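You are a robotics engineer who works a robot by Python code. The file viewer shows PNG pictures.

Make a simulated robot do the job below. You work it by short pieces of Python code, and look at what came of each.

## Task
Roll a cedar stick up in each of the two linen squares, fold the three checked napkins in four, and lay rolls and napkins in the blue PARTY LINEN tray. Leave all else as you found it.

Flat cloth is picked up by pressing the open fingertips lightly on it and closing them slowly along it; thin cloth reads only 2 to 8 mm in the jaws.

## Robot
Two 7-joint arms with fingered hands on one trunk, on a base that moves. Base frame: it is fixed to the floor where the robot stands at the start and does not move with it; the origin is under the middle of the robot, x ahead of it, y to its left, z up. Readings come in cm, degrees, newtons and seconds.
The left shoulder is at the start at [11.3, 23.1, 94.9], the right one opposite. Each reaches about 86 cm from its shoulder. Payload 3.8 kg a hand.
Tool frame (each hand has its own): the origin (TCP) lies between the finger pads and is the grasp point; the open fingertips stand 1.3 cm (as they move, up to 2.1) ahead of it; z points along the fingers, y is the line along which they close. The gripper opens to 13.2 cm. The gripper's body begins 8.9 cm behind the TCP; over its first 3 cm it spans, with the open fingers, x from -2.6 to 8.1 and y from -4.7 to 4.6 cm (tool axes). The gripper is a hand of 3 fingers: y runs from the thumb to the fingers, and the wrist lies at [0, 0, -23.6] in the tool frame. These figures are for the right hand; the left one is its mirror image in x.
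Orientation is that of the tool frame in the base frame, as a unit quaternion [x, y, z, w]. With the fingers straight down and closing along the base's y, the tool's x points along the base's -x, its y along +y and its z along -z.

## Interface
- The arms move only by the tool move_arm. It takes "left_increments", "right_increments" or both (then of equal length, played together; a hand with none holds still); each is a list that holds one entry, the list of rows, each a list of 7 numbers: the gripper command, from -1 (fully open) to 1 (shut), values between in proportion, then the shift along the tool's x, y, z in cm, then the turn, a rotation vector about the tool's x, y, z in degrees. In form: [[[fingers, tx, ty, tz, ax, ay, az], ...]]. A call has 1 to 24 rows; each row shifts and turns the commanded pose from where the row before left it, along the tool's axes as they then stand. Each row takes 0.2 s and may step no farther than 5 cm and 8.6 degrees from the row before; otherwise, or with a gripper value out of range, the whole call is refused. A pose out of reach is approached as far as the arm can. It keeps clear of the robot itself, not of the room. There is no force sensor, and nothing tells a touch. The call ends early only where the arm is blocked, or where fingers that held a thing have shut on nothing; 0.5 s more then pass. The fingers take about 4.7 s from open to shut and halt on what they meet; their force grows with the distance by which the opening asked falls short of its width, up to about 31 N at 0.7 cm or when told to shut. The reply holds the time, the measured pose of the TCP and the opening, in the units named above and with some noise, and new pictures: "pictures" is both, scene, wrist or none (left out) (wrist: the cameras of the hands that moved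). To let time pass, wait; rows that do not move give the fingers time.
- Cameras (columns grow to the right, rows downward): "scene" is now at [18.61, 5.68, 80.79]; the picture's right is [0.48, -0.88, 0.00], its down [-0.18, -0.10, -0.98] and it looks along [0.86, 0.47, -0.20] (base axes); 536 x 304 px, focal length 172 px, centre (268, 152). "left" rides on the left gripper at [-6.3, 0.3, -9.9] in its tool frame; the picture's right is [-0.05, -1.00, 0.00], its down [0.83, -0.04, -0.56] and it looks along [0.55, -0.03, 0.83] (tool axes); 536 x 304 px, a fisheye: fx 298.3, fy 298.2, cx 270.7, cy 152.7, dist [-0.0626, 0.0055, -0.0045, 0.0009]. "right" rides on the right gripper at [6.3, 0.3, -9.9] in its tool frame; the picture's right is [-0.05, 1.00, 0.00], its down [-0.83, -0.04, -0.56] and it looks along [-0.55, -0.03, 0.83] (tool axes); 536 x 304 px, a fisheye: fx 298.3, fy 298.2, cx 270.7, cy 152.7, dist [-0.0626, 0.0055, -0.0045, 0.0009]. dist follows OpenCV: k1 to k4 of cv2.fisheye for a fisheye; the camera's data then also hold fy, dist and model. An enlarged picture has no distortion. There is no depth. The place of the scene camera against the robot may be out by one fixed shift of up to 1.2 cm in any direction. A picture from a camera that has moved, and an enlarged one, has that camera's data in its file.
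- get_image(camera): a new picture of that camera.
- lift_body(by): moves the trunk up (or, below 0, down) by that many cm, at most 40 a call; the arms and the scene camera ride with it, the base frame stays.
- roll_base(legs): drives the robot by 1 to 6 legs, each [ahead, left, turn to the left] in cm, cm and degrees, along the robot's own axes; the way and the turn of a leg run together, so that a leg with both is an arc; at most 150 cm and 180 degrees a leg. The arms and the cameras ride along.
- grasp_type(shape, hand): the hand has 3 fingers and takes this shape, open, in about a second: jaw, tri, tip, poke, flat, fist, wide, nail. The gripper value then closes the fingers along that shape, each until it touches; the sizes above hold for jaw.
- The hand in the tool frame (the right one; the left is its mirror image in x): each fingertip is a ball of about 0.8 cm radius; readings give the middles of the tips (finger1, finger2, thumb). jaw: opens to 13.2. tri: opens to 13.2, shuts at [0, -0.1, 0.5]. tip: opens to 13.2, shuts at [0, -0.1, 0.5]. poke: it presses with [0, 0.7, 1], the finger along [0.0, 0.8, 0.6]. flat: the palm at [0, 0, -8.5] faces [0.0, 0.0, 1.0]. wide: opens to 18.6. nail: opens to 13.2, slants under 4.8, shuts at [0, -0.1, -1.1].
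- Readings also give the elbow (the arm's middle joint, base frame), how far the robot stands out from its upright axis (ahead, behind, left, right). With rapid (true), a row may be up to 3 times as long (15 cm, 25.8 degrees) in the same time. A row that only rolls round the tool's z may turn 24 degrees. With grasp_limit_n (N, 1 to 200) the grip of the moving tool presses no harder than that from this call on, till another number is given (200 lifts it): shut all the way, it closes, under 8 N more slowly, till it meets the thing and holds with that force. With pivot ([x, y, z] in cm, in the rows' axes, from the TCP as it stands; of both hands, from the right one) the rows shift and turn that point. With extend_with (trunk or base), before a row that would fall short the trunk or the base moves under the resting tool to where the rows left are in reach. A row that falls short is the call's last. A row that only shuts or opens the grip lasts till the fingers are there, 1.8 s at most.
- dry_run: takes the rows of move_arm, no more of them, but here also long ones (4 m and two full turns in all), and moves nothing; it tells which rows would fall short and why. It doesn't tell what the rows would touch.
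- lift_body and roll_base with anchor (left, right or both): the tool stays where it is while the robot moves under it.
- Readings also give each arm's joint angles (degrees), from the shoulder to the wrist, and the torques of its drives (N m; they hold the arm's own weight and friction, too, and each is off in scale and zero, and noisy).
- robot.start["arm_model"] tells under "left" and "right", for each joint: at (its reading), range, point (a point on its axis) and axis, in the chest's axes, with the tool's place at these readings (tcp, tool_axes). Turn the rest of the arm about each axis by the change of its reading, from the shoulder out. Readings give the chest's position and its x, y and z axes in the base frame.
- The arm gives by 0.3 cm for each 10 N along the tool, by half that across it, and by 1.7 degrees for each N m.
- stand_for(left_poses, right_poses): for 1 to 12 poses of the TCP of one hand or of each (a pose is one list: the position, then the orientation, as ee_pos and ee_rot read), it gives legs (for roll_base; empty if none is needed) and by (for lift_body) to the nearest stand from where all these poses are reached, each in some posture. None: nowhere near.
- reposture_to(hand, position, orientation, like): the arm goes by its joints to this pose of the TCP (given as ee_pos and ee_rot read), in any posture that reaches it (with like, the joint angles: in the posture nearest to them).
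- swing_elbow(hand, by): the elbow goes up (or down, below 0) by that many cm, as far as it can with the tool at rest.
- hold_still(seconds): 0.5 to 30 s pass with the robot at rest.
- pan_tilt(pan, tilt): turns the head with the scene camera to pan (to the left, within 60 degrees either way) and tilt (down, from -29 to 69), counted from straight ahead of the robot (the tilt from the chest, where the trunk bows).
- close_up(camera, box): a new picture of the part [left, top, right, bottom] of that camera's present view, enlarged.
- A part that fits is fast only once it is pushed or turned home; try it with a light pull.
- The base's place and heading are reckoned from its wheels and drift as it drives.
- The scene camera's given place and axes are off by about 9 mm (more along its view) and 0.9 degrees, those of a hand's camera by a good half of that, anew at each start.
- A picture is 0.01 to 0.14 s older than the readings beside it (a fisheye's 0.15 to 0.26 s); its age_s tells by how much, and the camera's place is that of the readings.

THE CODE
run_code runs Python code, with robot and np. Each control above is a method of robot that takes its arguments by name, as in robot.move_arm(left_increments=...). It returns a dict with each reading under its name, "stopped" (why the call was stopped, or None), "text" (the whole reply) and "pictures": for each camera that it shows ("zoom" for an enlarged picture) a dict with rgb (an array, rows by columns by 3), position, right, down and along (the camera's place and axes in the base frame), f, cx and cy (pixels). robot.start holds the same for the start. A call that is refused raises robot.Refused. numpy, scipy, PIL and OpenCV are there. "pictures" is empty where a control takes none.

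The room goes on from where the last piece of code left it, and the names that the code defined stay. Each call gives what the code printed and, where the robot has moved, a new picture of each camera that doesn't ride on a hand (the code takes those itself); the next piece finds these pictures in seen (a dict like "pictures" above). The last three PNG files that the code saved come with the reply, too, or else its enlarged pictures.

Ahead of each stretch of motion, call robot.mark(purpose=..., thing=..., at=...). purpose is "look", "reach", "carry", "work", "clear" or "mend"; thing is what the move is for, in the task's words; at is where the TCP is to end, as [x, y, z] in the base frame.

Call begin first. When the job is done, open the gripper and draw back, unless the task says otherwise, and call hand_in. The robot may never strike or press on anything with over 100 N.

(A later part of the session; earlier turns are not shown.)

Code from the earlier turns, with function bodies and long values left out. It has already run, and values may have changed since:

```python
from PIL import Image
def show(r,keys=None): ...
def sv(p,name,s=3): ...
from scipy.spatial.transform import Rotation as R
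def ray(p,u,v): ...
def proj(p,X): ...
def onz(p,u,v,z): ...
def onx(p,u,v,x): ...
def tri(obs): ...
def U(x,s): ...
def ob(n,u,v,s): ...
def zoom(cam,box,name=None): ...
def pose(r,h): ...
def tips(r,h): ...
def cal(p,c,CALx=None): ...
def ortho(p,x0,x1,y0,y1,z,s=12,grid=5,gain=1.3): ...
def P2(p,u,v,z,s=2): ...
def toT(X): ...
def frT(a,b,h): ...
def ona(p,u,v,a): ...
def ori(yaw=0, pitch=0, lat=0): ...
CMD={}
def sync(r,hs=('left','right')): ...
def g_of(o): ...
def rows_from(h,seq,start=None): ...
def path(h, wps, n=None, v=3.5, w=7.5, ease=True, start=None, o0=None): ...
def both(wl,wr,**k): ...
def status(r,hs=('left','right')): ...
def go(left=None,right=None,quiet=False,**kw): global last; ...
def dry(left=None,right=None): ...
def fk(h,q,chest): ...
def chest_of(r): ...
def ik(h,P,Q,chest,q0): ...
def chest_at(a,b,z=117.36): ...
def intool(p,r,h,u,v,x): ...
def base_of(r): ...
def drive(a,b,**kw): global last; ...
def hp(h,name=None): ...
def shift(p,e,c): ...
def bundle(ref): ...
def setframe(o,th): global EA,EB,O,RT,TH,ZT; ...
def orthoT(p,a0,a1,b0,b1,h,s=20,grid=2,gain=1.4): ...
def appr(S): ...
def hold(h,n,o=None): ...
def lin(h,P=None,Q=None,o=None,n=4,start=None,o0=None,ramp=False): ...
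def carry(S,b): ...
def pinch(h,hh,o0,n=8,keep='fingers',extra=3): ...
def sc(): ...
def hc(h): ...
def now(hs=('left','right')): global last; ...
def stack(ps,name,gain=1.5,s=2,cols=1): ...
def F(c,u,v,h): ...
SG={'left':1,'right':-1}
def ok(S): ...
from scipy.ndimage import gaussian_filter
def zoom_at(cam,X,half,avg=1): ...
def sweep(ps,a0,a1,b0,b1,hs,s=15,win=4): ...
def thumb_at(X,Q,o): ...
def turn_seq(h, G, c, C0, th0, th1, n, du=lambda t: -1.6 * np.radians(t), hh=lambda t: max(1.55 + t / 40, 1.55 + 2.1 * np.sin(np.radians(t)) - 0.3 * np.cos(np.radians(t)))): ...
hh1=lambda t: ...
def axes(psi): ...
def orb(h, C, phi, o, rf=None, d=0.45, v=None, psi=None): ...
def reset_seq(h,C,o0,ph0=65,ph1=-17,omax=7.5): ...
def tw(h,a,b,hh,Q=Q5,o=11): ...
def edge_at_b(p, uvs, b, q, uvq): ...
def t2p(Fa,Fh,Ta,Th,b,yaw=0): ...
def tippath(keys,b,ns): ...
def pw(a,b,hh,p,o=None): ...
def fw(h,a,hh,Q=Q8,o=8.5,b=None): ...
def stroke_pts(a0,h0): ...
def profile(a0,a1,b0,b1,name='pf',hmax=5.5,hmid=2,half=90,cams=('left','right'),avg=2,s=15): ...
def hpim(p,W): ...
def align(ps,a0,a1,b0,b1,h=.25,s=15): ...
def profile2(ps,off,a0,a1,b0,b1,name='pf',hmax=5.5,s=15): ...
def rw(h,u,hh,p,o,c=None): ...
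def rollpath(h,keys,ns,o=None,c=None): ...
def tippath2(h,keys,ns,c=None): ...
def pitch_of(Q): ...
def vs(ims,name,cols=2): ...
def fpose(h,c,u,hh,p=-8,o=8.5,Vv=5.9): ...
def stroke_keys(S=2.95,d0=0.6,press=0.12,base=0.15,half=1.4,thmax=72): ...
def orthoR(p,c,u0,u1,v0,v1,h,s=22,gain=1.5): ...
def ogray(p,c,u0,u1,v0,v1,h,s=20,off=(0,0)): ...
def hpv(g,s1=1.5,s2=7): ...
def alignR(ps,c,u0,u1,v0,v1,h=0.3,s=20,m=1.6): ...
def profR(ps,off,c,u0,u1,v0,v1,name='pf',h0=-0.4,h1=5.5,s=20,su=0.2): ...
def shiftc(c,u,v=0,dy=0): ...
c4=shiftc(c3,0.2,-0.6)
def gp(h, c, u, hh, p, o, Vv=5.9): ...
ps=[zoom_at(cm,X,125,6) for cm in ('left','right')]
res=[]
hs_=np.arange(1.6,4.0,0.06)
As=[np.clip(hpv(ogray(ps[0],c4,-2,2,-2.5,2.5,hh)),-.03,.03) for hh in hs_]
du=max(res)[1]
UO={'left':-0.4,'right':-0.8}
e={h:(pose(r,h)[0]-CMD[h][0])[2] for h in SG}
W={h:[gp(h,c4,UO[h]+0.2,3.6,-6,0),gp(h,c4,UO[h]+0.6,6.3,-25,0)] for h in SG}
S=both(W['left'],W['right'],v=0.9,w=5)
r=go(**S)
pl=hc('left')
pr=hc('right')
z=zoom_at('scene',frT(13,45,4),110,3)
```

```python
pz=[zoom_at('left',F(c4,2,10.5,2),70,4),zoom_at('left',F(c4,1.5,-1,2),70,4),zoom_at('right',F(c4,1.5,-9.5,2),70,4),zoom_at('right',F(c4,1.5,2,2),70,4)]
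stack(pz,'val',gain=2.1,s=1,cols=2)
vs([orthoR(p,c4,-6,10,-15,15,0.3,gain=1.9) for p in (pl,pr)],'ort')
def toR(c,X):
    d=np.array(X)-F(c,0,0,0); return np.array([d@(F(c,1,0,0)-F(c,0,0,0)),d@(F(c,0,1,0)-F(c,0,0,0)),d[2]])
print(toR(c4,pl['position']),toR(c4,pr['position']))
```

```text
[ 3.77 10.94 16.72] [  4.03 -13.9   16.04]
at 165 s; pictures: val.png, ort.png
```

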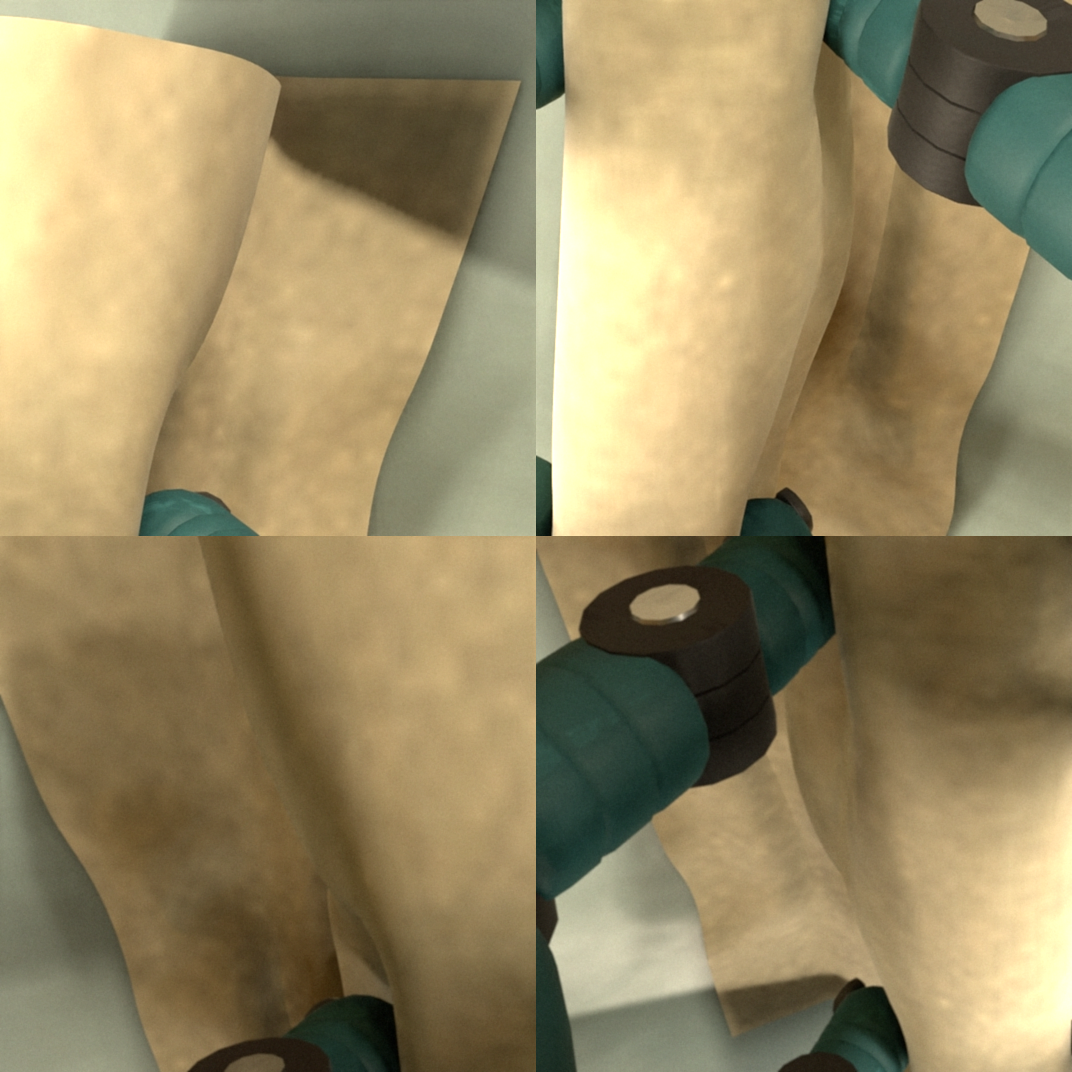

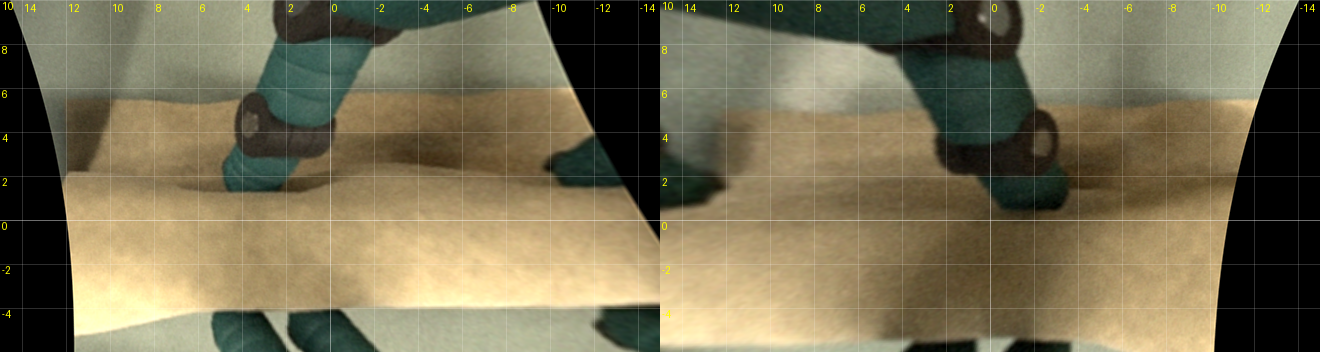

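```python
K=[(2.0,5.2,-30),(3.3,3.9,-32),(3.4,3.0,-30),(1.5,2.9,-30),(-3.2,2.9,-28),(-4.0,2.35,-12),(-4.3,2.0,3)]
W={h:[gp(h,c4,UO[h]+k[0],k[1],k[2],0) for k in K] for h in SG}
S=both(W['left'],W['right'],v=0.9,w=5)
print(len(S['left'])); ok(S)
r=go(**S)
pl=hc('left'); pr=hc('right')
stack([pl,pr],'hands',gain=1.4,s=2)
z=zoom_at('scene',frT(10,44,2),120,3)
stack([z],'zs',gain=1.5,s=2)
vs([orthoR(p,c4,-10,8,-15,15,0.3,gain=1.7) for p in (pl,pr)],'ort')
```

```text
21
left T [ 6.33 48.39  2.48] err [-0.08  0.05  0.01] rot err 0.2 gap 2.32 q [84.0, 39.6, -86.2, 120.5, 69.8, -79.4, -62.4] 
   tips [[-1.21, 1.77, 0.68], [1.2, 1.75, 0.61], [-0.01, -2.59, 0.52]] tipH [1.69 1.8  2.09] tq [13.68, 1.94, 4.74, 1.63, -0.02, -0.16, 0.08]
right T [ 9.33 36.87  2.69] err [ 0.04 -0.02  0.02] rot err 0.2 gap 2.46 q [89.4, 43.6, -91.6, 117.5, 73.9, -72.1, -100.9] 
   tips [[1.28, 1.94, 0.62], [-1.2, 1.88, 0.61], [-0.06, -2.56, 0.53]] tipH [1.99 1.97 2.29] tq [13.74, 4.44, 5.63, 0.61, -0.22, 0.05, 0.11]
t 169.3 stopped None chest [7.73, 8.08, 117.27]
at 169 s; pictures: scene, hands.png, zs.png, ort.png
```

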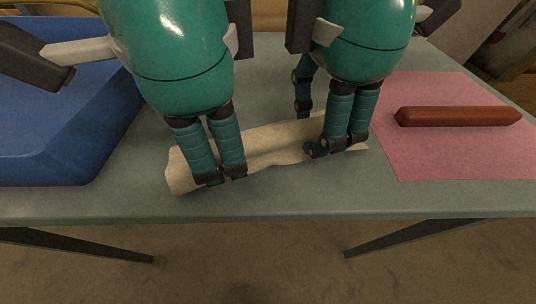

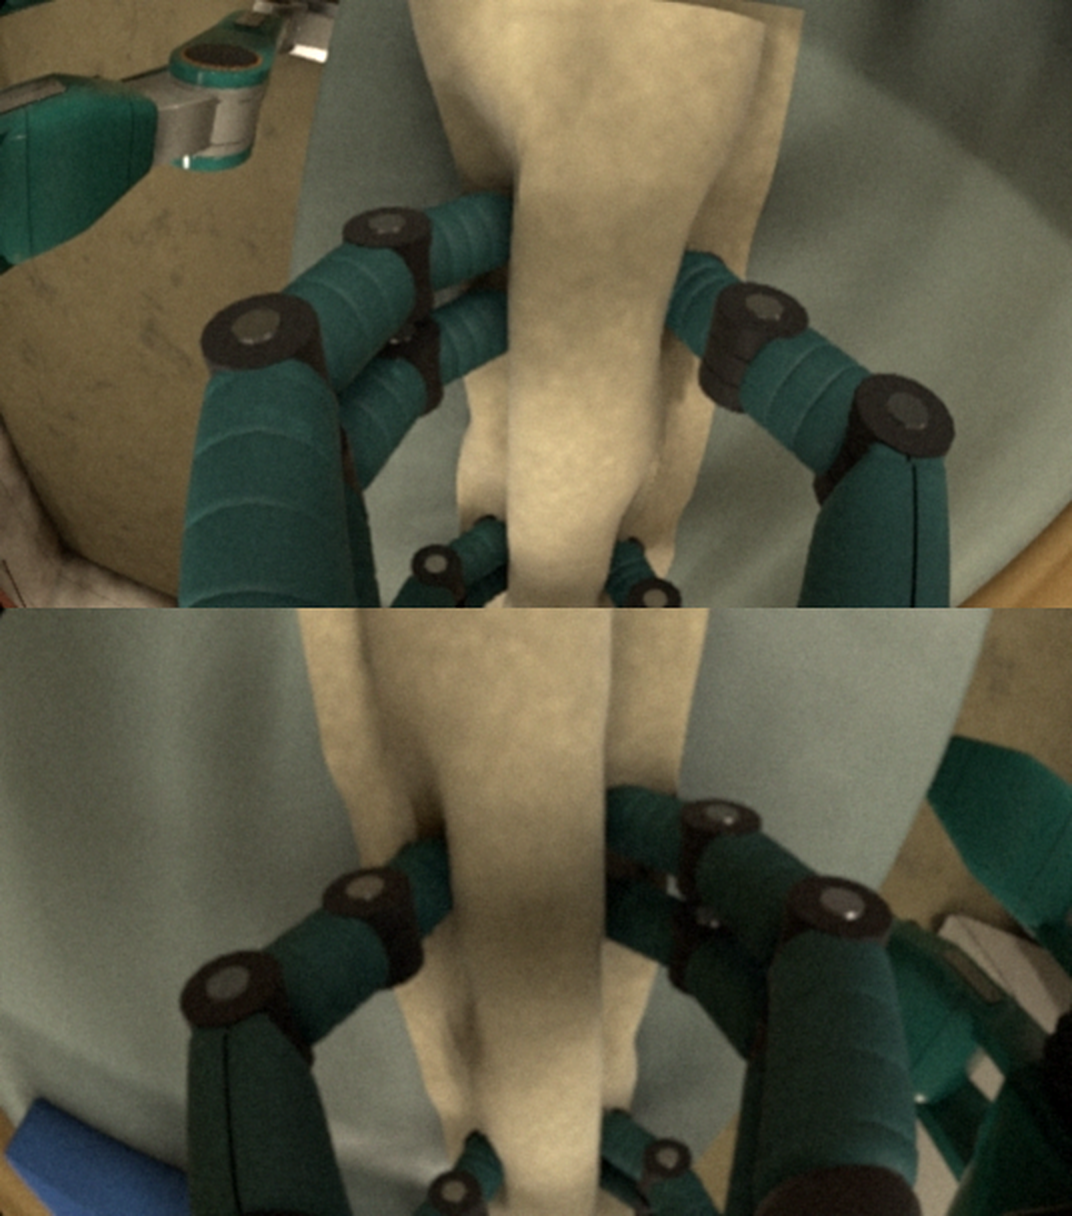

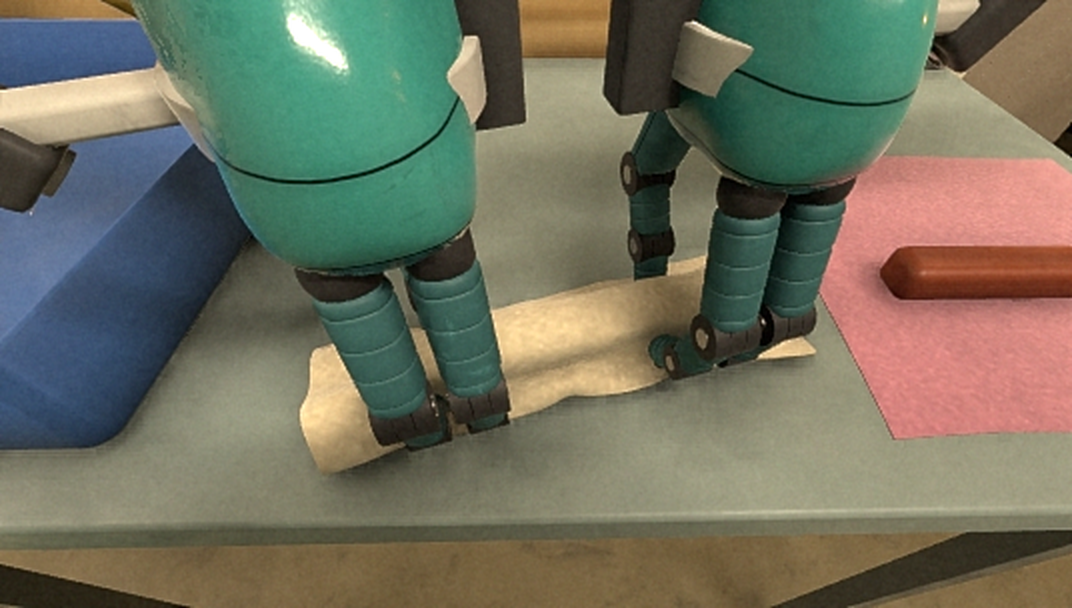

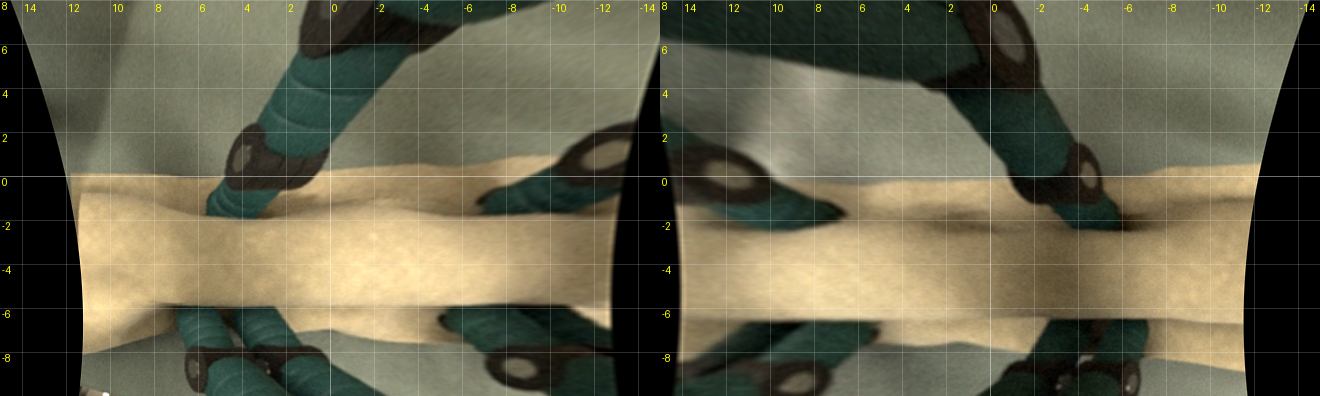

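```python
CT={'left':np.array([0,-0.41,0.83]),'right':np.array([0,-0.33,0.80])}
DU={'left':0.2,'right':-0.2}; DHH={'left':0.0,'right':0.22}
def sori(h,yaw,p,lat=0):
    ea,eb=(F((0,0,yaw),1,0,0)-F((0,0,yaw),0,0,0)),(F((0,0,yaw),0,1,0)-F((0,0,yaw),0,0,0))
    Q0=ori(yaw,0)
    Ql=R.from_rotvec(-SG[h]*np.radians(lat)*ea)*Q0      # wrist leans outward
    return R.from_rotvec(-np.radians(p)*eb)*Ql
def sp(h,c,u,hc_,p,o,lat=0,ct=None,Vv=5.9):
    Q=sori(h,c[2],p,lat); ct=CT[h] if ct is None else np.array(ct)
    return (F(c,u+DU[h],SG[h]*Vv,hc_+DHH[h])-Q.apply(ct),Q,o)
print((sori('left',10,30).inv()*ori(10,30)).magnitude(), toR((0,0,0),frT(0,0,0)+sori('left',0,0,25).apply([0,0,-23.6])))
for h in SG: print(h,toR(c4,CMD[h][0]+CMD[h][1].apply(CT[h])))
def test(c,hc_,pL,pR,latL=0,latR=0):
    wl=[sp('left',c,0,hc_,pL,3,latL)]; wr=[sp('right',c,0,hc_,pR,3,latR)]
    S=both(wl,wr)
    kw={h+'_increments':[rows_from(h,S[h])] for h in S} if False else None
    print(c,hc_,pL,pR,end=' -> '); ok(S); print()
for c_,hc_ in [((13,44,16),8),((15,44,16),8),((13,44,25),8),((16,44,16),14)]:
    test(c_,hc_,-45,45)
```

```text
0.09023791839026568 [ 0.    9.97 21.39]
left [-4.17  5.89  1.66]
right [-4.75 -5.9   1.89]
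(13, 44, 16) 8 -45 45 -> 
(15, 44, 16) 8 -45 45 -> 
(13, 44, 25) 8 -45 45 -> 
(16, 44, 16) 14 -45 45 ->
at 169 s; pictures: scene
```

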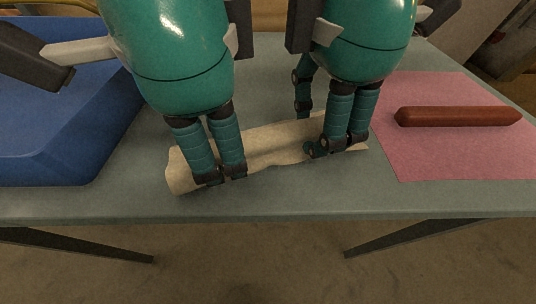

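```python
for c_,hc_,pL,pR in [((11,44,0),8,-45,45),((8,44,0),8,-45,45),((5,44,0),8,-45,45),((13,44,0),8,-45,45),((15,44,0),8,-45,45),((17,44,0),8,-45,45),((15,44,0),8,45,-45),((13,44,0),3.5,45,-45),((15,44,0),3.5,45,-45)]:
    test(c_,hc_,pL,pR)
print(toT(sc()['position']))
```

```text
(11, 44, 0) 8 -45 45 -> right hand would fall short: row 8 (row 8: the arm would meet the robot's body; short by 0.5 cm and 4.0 degrees; the last pose is in reach with the trunk moved by -30.0 cm; with extend_with the robot looks for a place from which the rows are in reach)
left fingertips at the last pose, as now bent (base frame): [[43.5, 19.2, 89.3], [43.8, 16.8, 89.3], [46.8, 18.3, 86.2]]
right fingertips at the last pose, as now bent (base frame): [[44.3, 5.0, 86.4], [44.1, 7.3, 86.4], [47.2, 6.5, 89.6]]

(8, 44, 0) 8 -45 45 -> right hand would fall short: row 7, 8, 9 (row 7: the arm would meet the robot's body; short by 0.9 cm and 6.0 degrees; no clear posture reaches the last pose from here; it does with the base -7.1 cm ahead and 7.1 to the left; it does with the tool turned by [-2.0, 15.0, 0.0] degrees about the base axes; with extend_with the robot looks for a place from which the rows are in reach)
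left fingertips at the last pose, as now bent (base frame): [[40.6, 18.9, 89.3], [40.8, 16.5, 89.3], [43.8, 18.0, 86.2]]
right fingertips at the last pose, as now bent (base frame): [[41.3, 4.7, 86.4], [41.1, 7.0, 86.4], [44.2, 6.2, 89.6]]

(5, 44, 0) 8 -45 45 -> right hand would fall short: row 6, 7, 8, 9 (row 6: the arm would meet the robot's body; short by 0.9 cm and 5.0 degrees; no clear posture reaches the last pose from here; it does with the base -7.1 cm ahead and 7.1 to the left; it does with the tool turned by [-17.0, 20.0, -15.0] degrees about the base axes; with extend_with the robot looks for a place from which the rows are in reach)
left fingertips at the last pose, as now bent (base frame): [[37.6, 18.6, 89.3], [37.8, 16.2, 89.3], [40.9, 17.7, 86.2]]
right fingertips at the last pose, as now bent (base frame): [[38.3, 4.4, 86.4], [38.1, 6.7, 86.4], [41.2, 5.9, 89.6]]

(13, 44, 0) 8 -45 45 -> right hand would fall short: row 9 (row 9: the arm would meet the robot's body; short by 0.3 cm and 2.0 degrees; the last pose is in reach with the trunk moved by -5.0 cm; with extend_with the robot looks for a place from which the rows are in reach)
left fingertips at the last pose, as now bent (base frame): [[45.5, 19.4, 89.3], [45.8, 17.0, 89.3], [48.8, 18.5, 86.2]]
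right fingertips at the last pose, as now bent (base frame): [[46.3, 5.1, 86.4], [46.0, 7.5, 86.4], [49.2, 6.6, 89.6]]

(15, 44, 0) 8 -45 45 -> 
(17, 44, 0) 8 -45 45 -> 
(15, 44, 0) 8 45 -45 -> 
(13, 44, 0) 3.5 45 -45 -> 
(15, 44, 0) 3.5 45 -45 -> 
[-5.99 43.08 18.26]
at 169 s; pictures: scene
```

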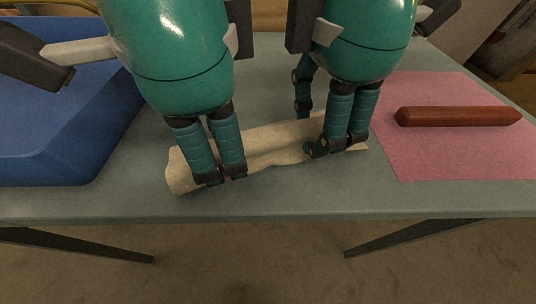

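```python
c5=shiftc(c4,-4.46); print(c5)
def cmix(c0,c1,t): return tuple((1-t)*np.array(c0)+t*np.array(c1))
cA=(19.5,44.0,0.0); cE=(16.5,44.0,0.0)
robot.mark(purpose='mend',thing='beige linen roll',at=list(F(cE,0,0,8.3)))
W={h:[sp(h,cmix(c5,cA,0.5),0,1.64,3,0),sp(h,cA,-0.5,1.64,3,0),sp(h,cA,0,3.5,2,0),sp(h,cE,0,7.6,0,0)] for h in SG}
S=both(W['left'],W['right'],v=1.4,w=5)
print(len(S['left'])); ok(S)
r=go(**S)
pl=hc('left'); pr=hc('right')
stack([pl,pr],'hands',gain=1.4,s=2)
z=zoom_at('scene',frT(16,44,4),110,3)
stack([z],'zs',gain=1.5,s=2)
```

```text
(8.247299566250463, 42.72543578175383, 16.5)
16
left T [16.31 49.98  8.35] err [ 0.02  0.08 -0.08] rot err 0.2 gap 2.28 q [90.9, 43.5, -81.6, 103.2, 86.1, -79.3, -100.8] 
   tips [[-1.21, 1.77, 0.68], [1.16, 1.79, 0.67], [-0.01, -2.59, 0.52]] tipH [7.67 7.68 7.83] tq [16.95, 4.03, 6.77, 0.75, -0.16, -0.2, 0.17]
right T [16.01 38.04  8.64] err [ 0.04 -0.06  0.02] rot err 0.2 gap 2.52 q [94.0, 42.5, -84.6, 103.0, 88.0, -77.2, -99.8] 
   tips [[1.17, 2.0, 0.64], [-1.18, 1.92, 0.44], [-0.06, -2.56, 0.53]] tipH [7.99 8.19 8.12] tq [15.07, 3.63, 6.1, -0.57, 0.17, -0.12, 0.0]
t 172.9 stopped None chest [7.65, 8.1, 117.33]
at 174 s; pictures: scene, hands.png, zs.png
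```

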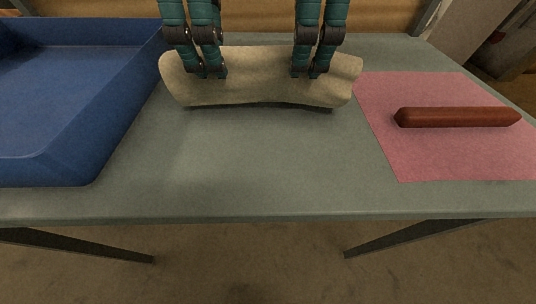

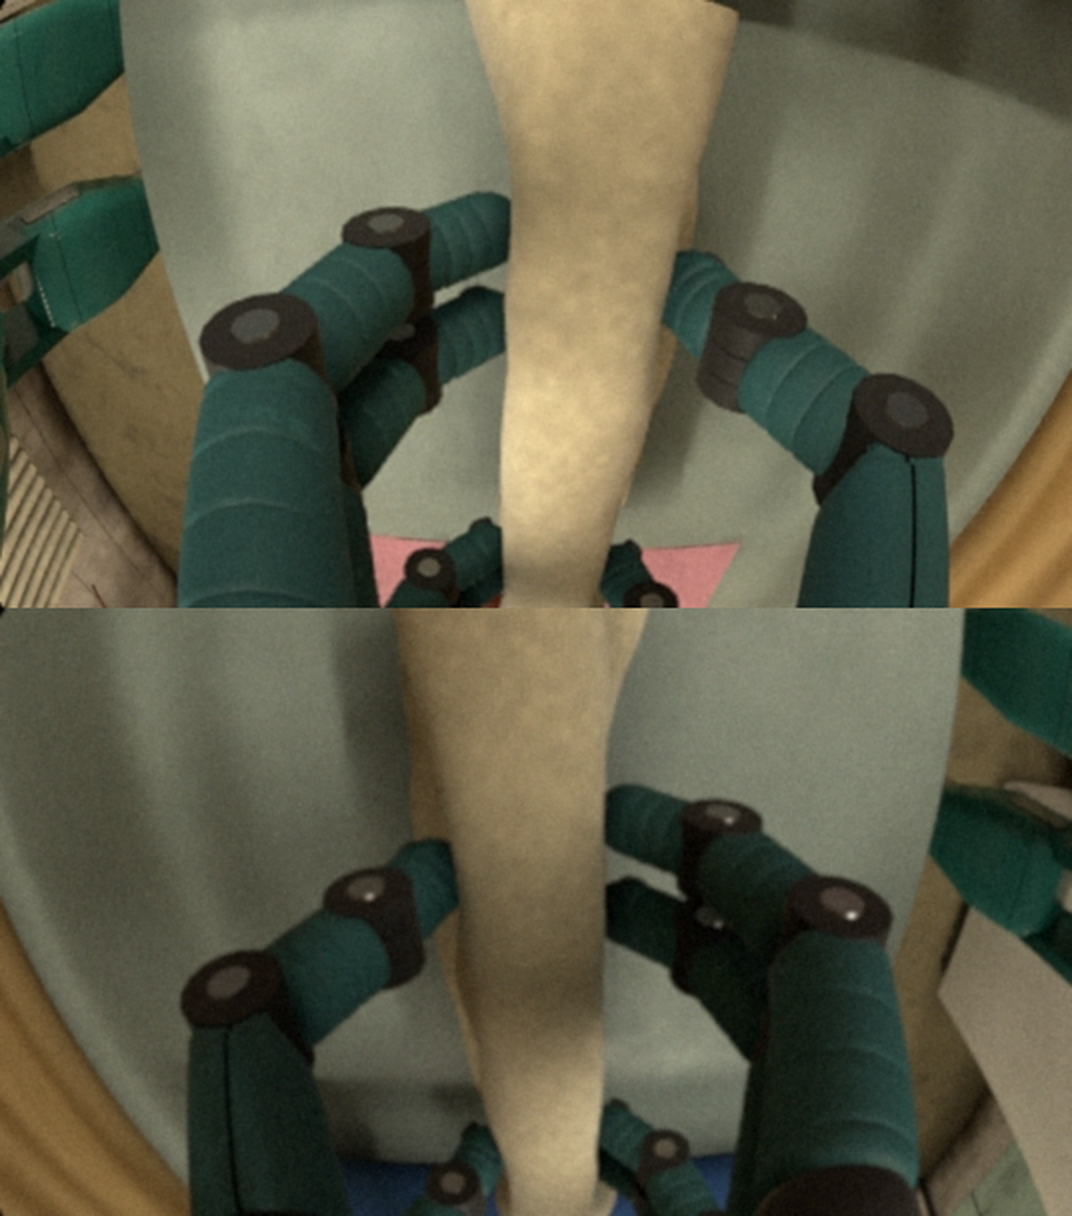

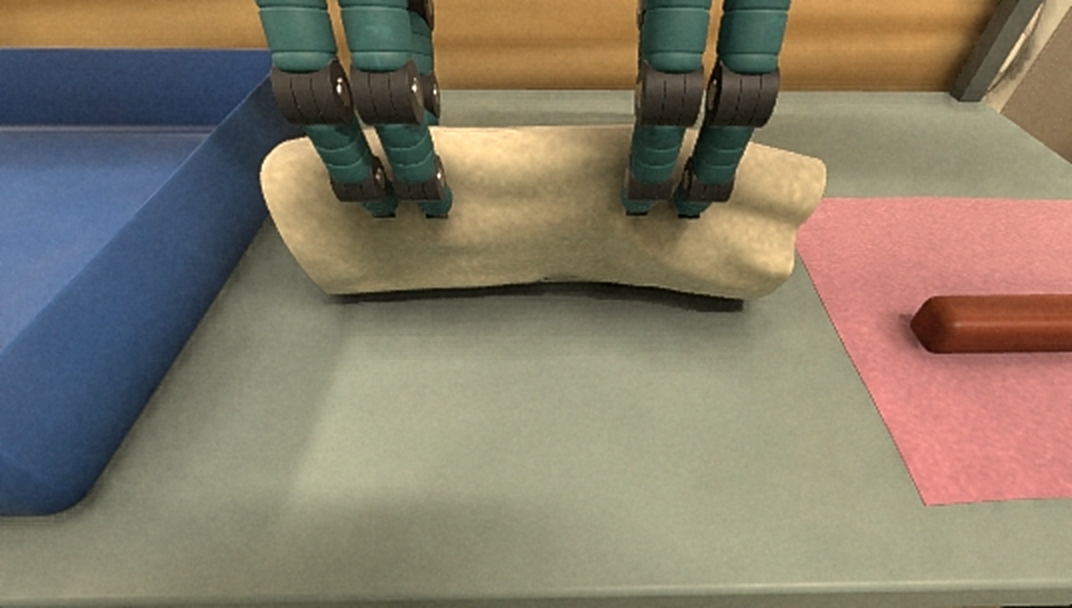

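```python
HC_=7.6
def swing(h,c,hc_,p0,p1,o,ct=None,step=7.5,u=0,o1=None):
    n=int(np.ceil(abs(p1-p0)/step)); o1=o if o1 is None else o1
    return [sp(h,c,u,hc_,p0+(p1-p0)*(i+1)/n,o+(o1-o)*(i+1)/n,ct=ct) for i in range(n)]
ctB=(0,-0.1,0.8)
L=[sp('left',cE,0,HC_,0,6.2,ct=ctB)]
r=go(left=L,right=hold('right',1,0.0),quiet=True)
print(r['left_finger_gap'])
L=swing('left',cE,HC_,0,-45,6.2,ct=ctB,step=6); Rr=swing('right',cE,HC_,0,46,0,step=5.8)
print(len(L),len(Rr)); S=dict(left=L,right=Rr); ok(S)
if r['left_finger_gap']<5: r=go(left=hold('left',1),right=hold('right',1),quiet=True); print(r['left_finger_gap'])
r=go(**S)
pl=hc('left'); pr=hc('right')
stack([pl,pr],'hands',gain=1.4,s=2)
z=zoom_at('scene',frT(16,44,4),110,3)
stack([z],'zs',gain=1.5,s=2)
```

```text
6.22
8 8
left T [17.16 49.97  8.22] err [-0.03  0.07 -0.02] rot err 0.2 gap 6.22 q [88.5, 17.8, -78.0, 36.7, 114.5, -113.2, -140.6] 
   tips [[-1.12, 3.92, 0.51], [1.24, 3.92, 0.52], [0.0, -3.97, 0.46]] tipH [10.64 10.63  5.08] tq [18.86, 3.55, 3.3, 0.9, 0.3, -0.47, 0.16]
right T [15.45 38.14  8.14] err [-0.04  0.04  0.  ] rot err 0.3 gap 2.52 q [92.4, 36.6, -100.9, 130.6, 28.0, -94.0, -56.6] 
   tips [[1.17, 2.0, 0.64], [-1.19, 2.02, 0.53], [0.01, -2.58, 0.33]] tipH [6.26 6.31 9.77] tq [13.19, 3.06, 5.27, 0.74, -0.54, -0.36, 0.01]
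t 177.0 stopped None chest [7.74, 8.13, 117.26]
at 177 s; pictures: scene, hands.png, zs.png
```

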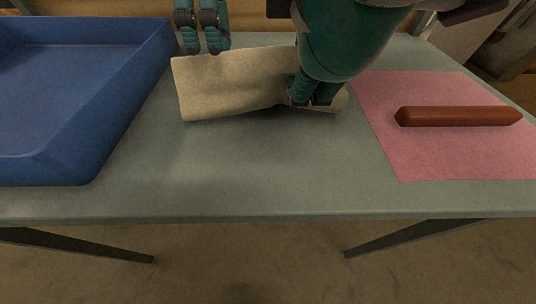

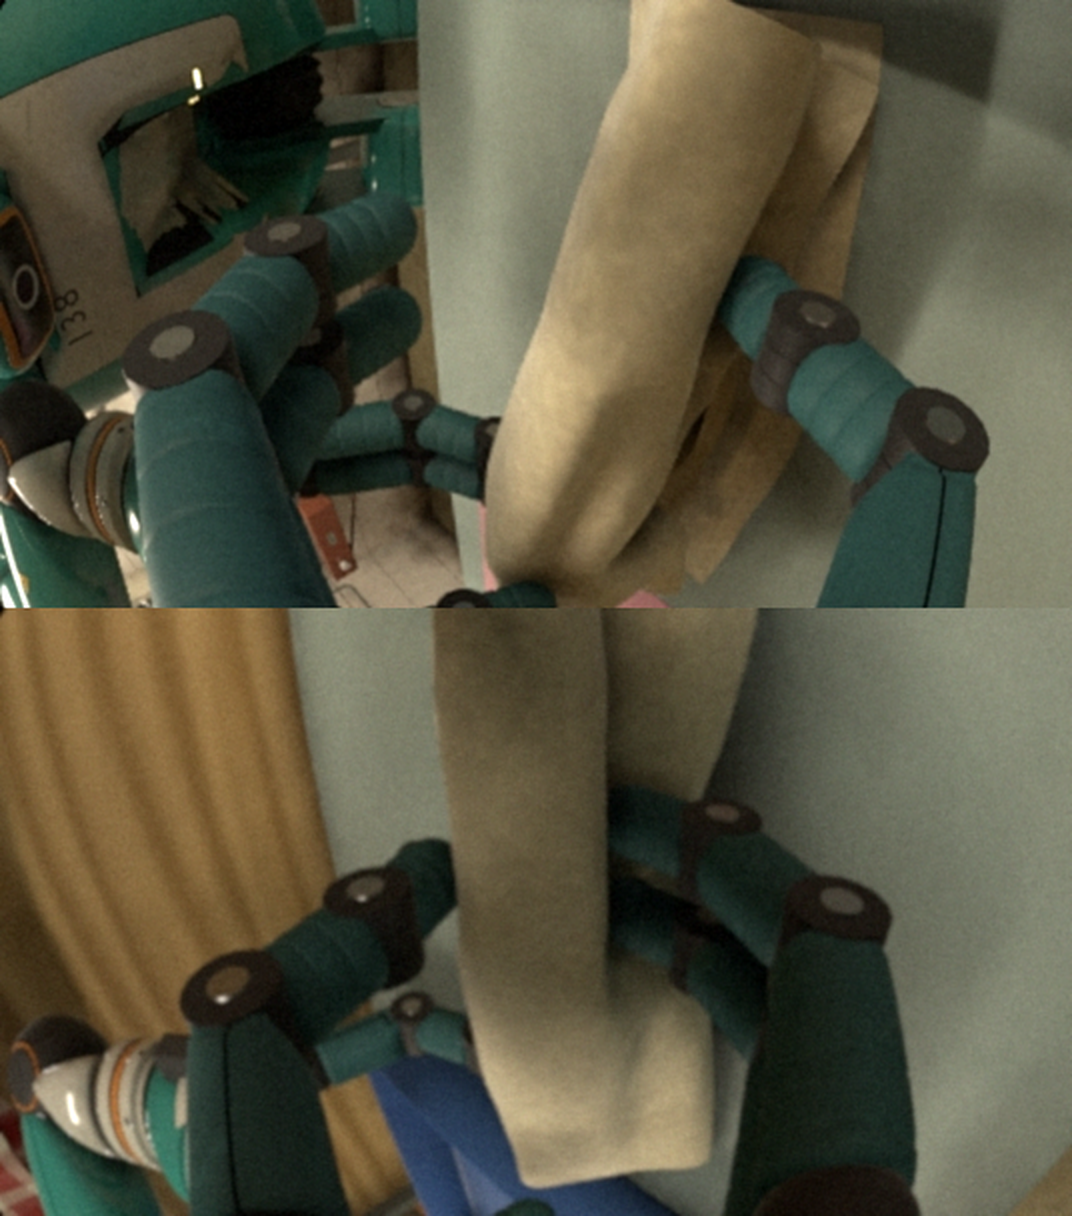

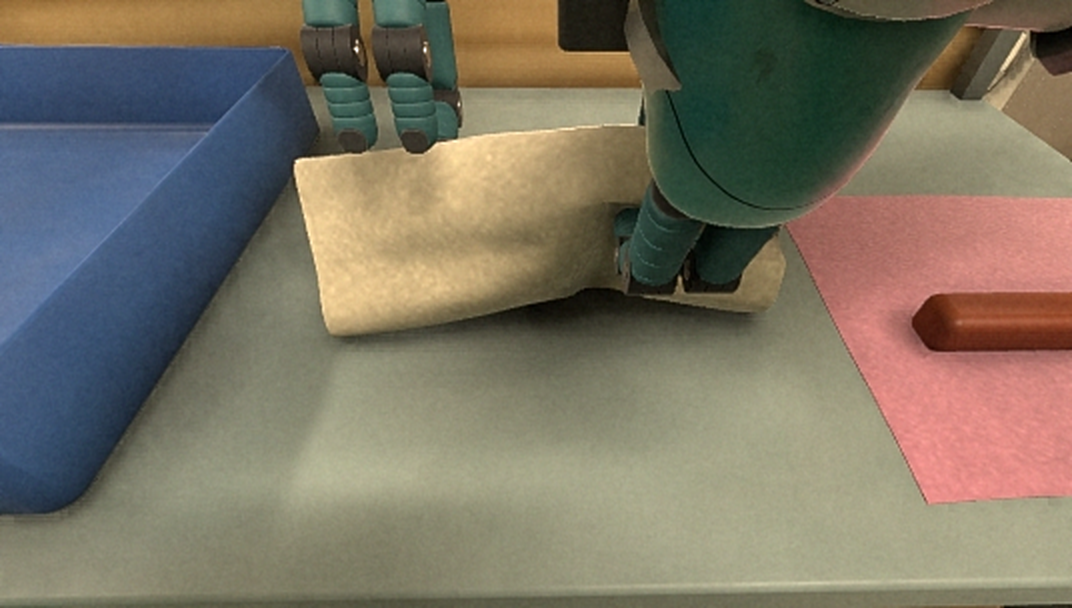

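```python
pz=[zoom_at('left',F(cE,2,9.5,3),80,4),zoom_at('left',F(cE,1.5,-1,4),80,4)]
stack(pz,'val',gain=2.0,s=1,cols=2)
im=Image.open('val.png'); im=im.resize((int(im.width*1.4),int(im.height*1.4)),Image.LANCZOS); im.save('val.png')
print(toR(cE,pl['position']),toR(cE,pr['position']))
vs([orthoR(pl,cE,-8,8,-15,15,hh,gain=1.9) for hh in (0.3,5)],'ort')
```

```text
[ 7.03 12.27 15.79] [ -8.93 -12.46  15.47]
at 177 s; pictures: val.png, ort.png
```

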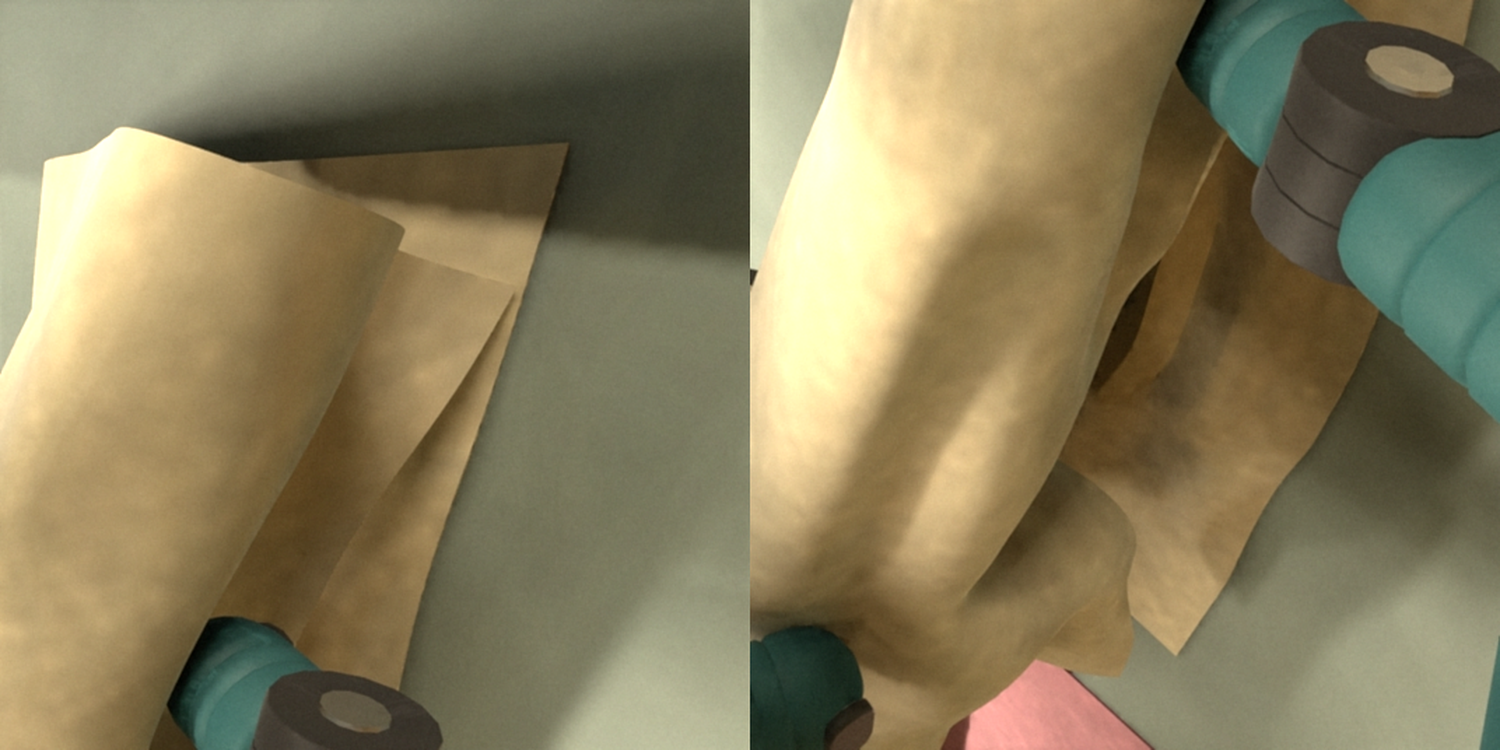

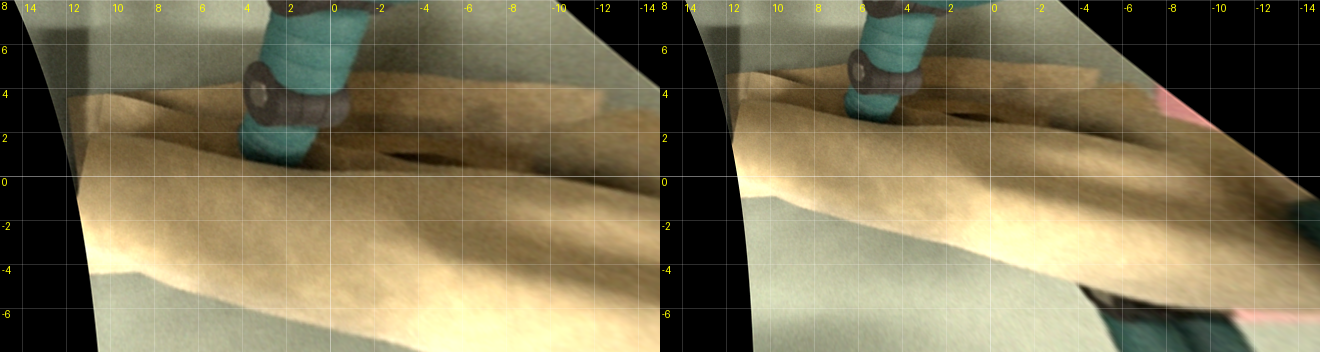

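```python
r=go(left=hold('left',2,0.0),right=hold('right',2,0.0),grasp_limit_n=12)
pl=hc('left'); pr=hc('right')
stack([pl,pr],'hands',gain=1.4,s=2)
z=zoom_at('scene',frT(16,44,4),110,3)
stack([z],'zs',gain=1.5,s=2)
```

```text
left T [17.19 49.97  8.21] err [-0.01  0.07 -0.03] rot err 0.2 gap 1.68 q [88.5, 17.9, -78.0, 36.8, 114.5, -113.2, -140.6] 
   tips [[-1.24, 1.69, 0.63], [1.22, 1.6, 0.57], [-0.06, -2.33, 0.48]] tipH [8.96 8.94 6.22] tq [18.78, 3.56, 3.56, 0.84, 0.42, -0.5, 0.11]
right T [15.47 38.12  8.12] err [-0.02  0.02 -0.02] rot err 0.2 gap 2.52 q [92.4, 36.7, -100.9, 130.6, 28.1, -93.9, -56.6] 
   tips [[1.17, 2.0, 0.64], [-1.19, 2.02, 0.53], [0.01, -2.58, 0.33]] tipH [6.24 6.3  9.74] tq [13.48, 3.79, 5.35, 1.04, -0.74, -0.44, 0.12]
t 179.9 stopped None chest [7.76, 8.1, 117.26]
at 180 s; pictures: scene, hands.png, zs.png
```

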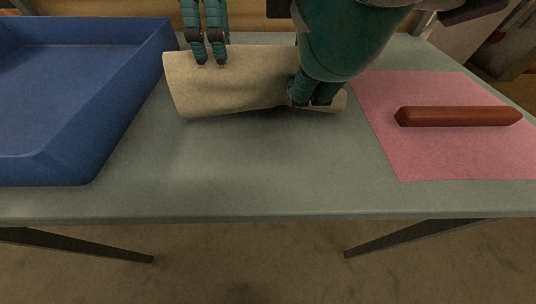

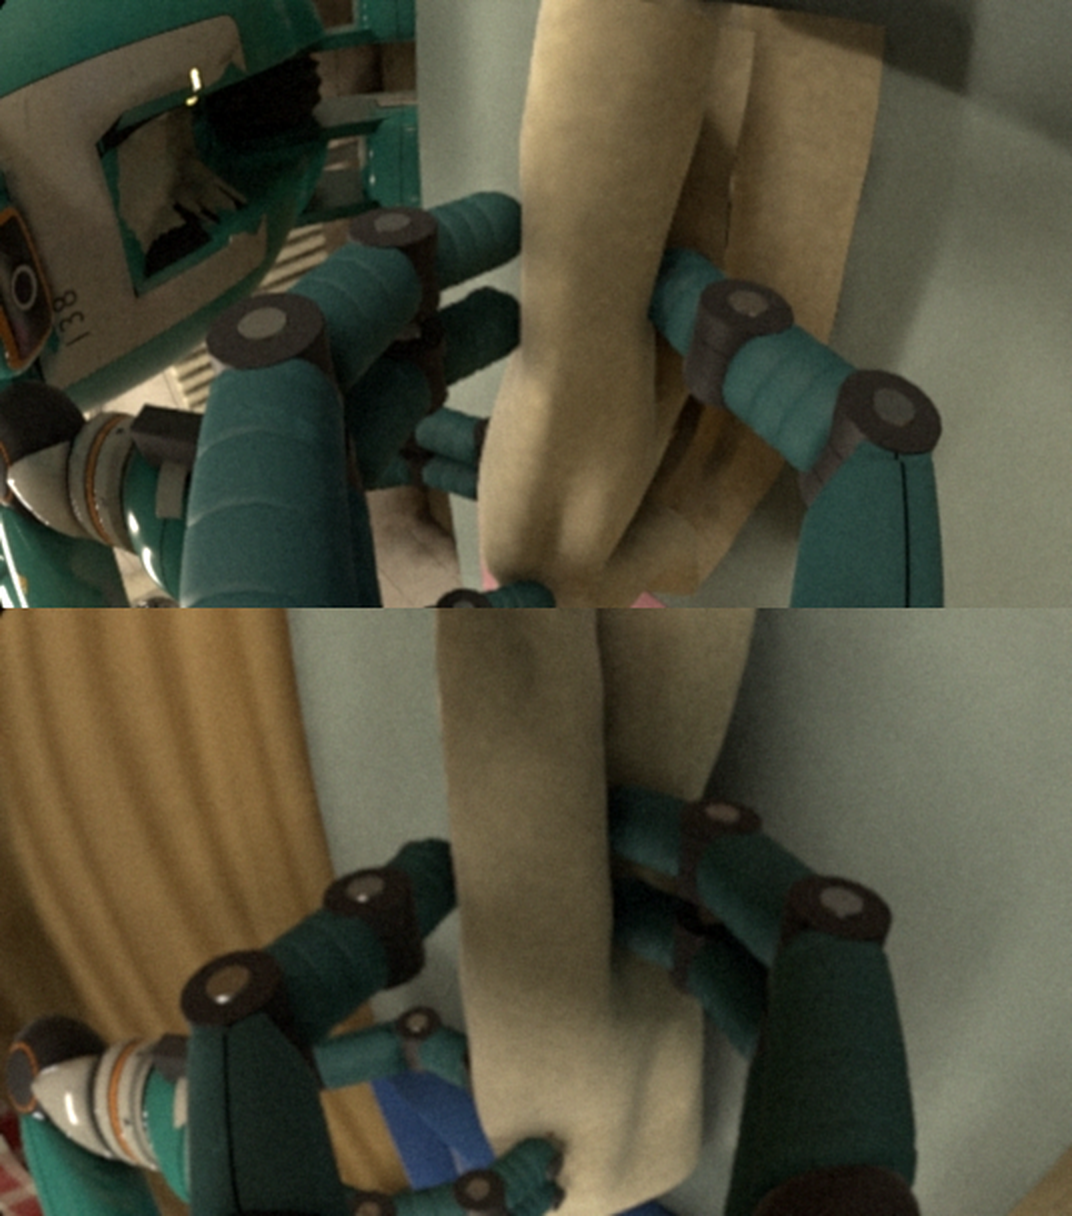

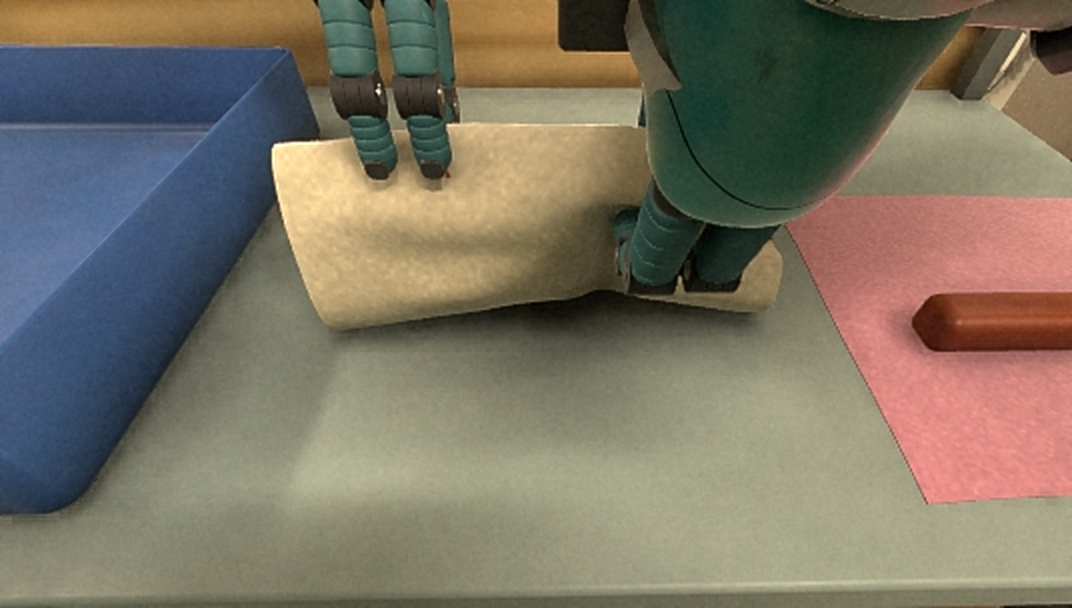

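```python
r=go(left=hold('left',1,0.0),right=[sp('right',cE,0,HC_,46,6.2,ct=ctB)],grasp_limit_n=28,quiet=True)
print(r['left_finger_gap'],r['right_finger_gap'])
Rr=swing('right',cE,HC_,46,-45,6.2,ct=ctB,step=7.8)
S=dict(left=hold('left',len(Rr),0.0),right=Rr); ok(S)
r=go(**S)
pl=hc('left'); pr=hc('right')
stack([pl,pr],'hands',gain=1.4,s=2)
z=zoom_at('scene',frT(16,44,4),110,3)
stack([z],'zs',gain=1.5,s=2)
```

```text
1.72 4.76
left T [17.18 49.92  8.22] err [-0.02  0.02 -0.02] rot err 0.2 gap 1.72 q [88.3, 17.5, -78.2, 36.2, 114.4, -113.2, -140.9] 
   tips [[-1.24, 1.69, 0.63], [1.22, 1.6, 0.57], [-0.06, -2.33, 0.48]] tipH [8.97 8.94 6.24] tq [18.93, 3.1, 3.46, 0.56, 0.48, -0.59, 0.03]
right T [16.81 38.08  8.54] err [ 0.02 -0.02  0.08] rot err 0.3 gap 6.2 q [90.0, 17.1, -82.3, 36.7, 118.9, -111.8, -140.7] 
   tips [[1.19, 3.87, 0.5], [-1.14, 3.94, 0.47], [0.03, -4.01, 0.42]] tipH [10.92 11.01  5.4 ] tq [19.11, 4.17, 3.33, -0.84, 0.28, -0.57, 0.04]
t 183.7 stopped None chest [7.68, 8.03, 117.31]
at 184 s; pictures: scene, hands.png, zs.png
```

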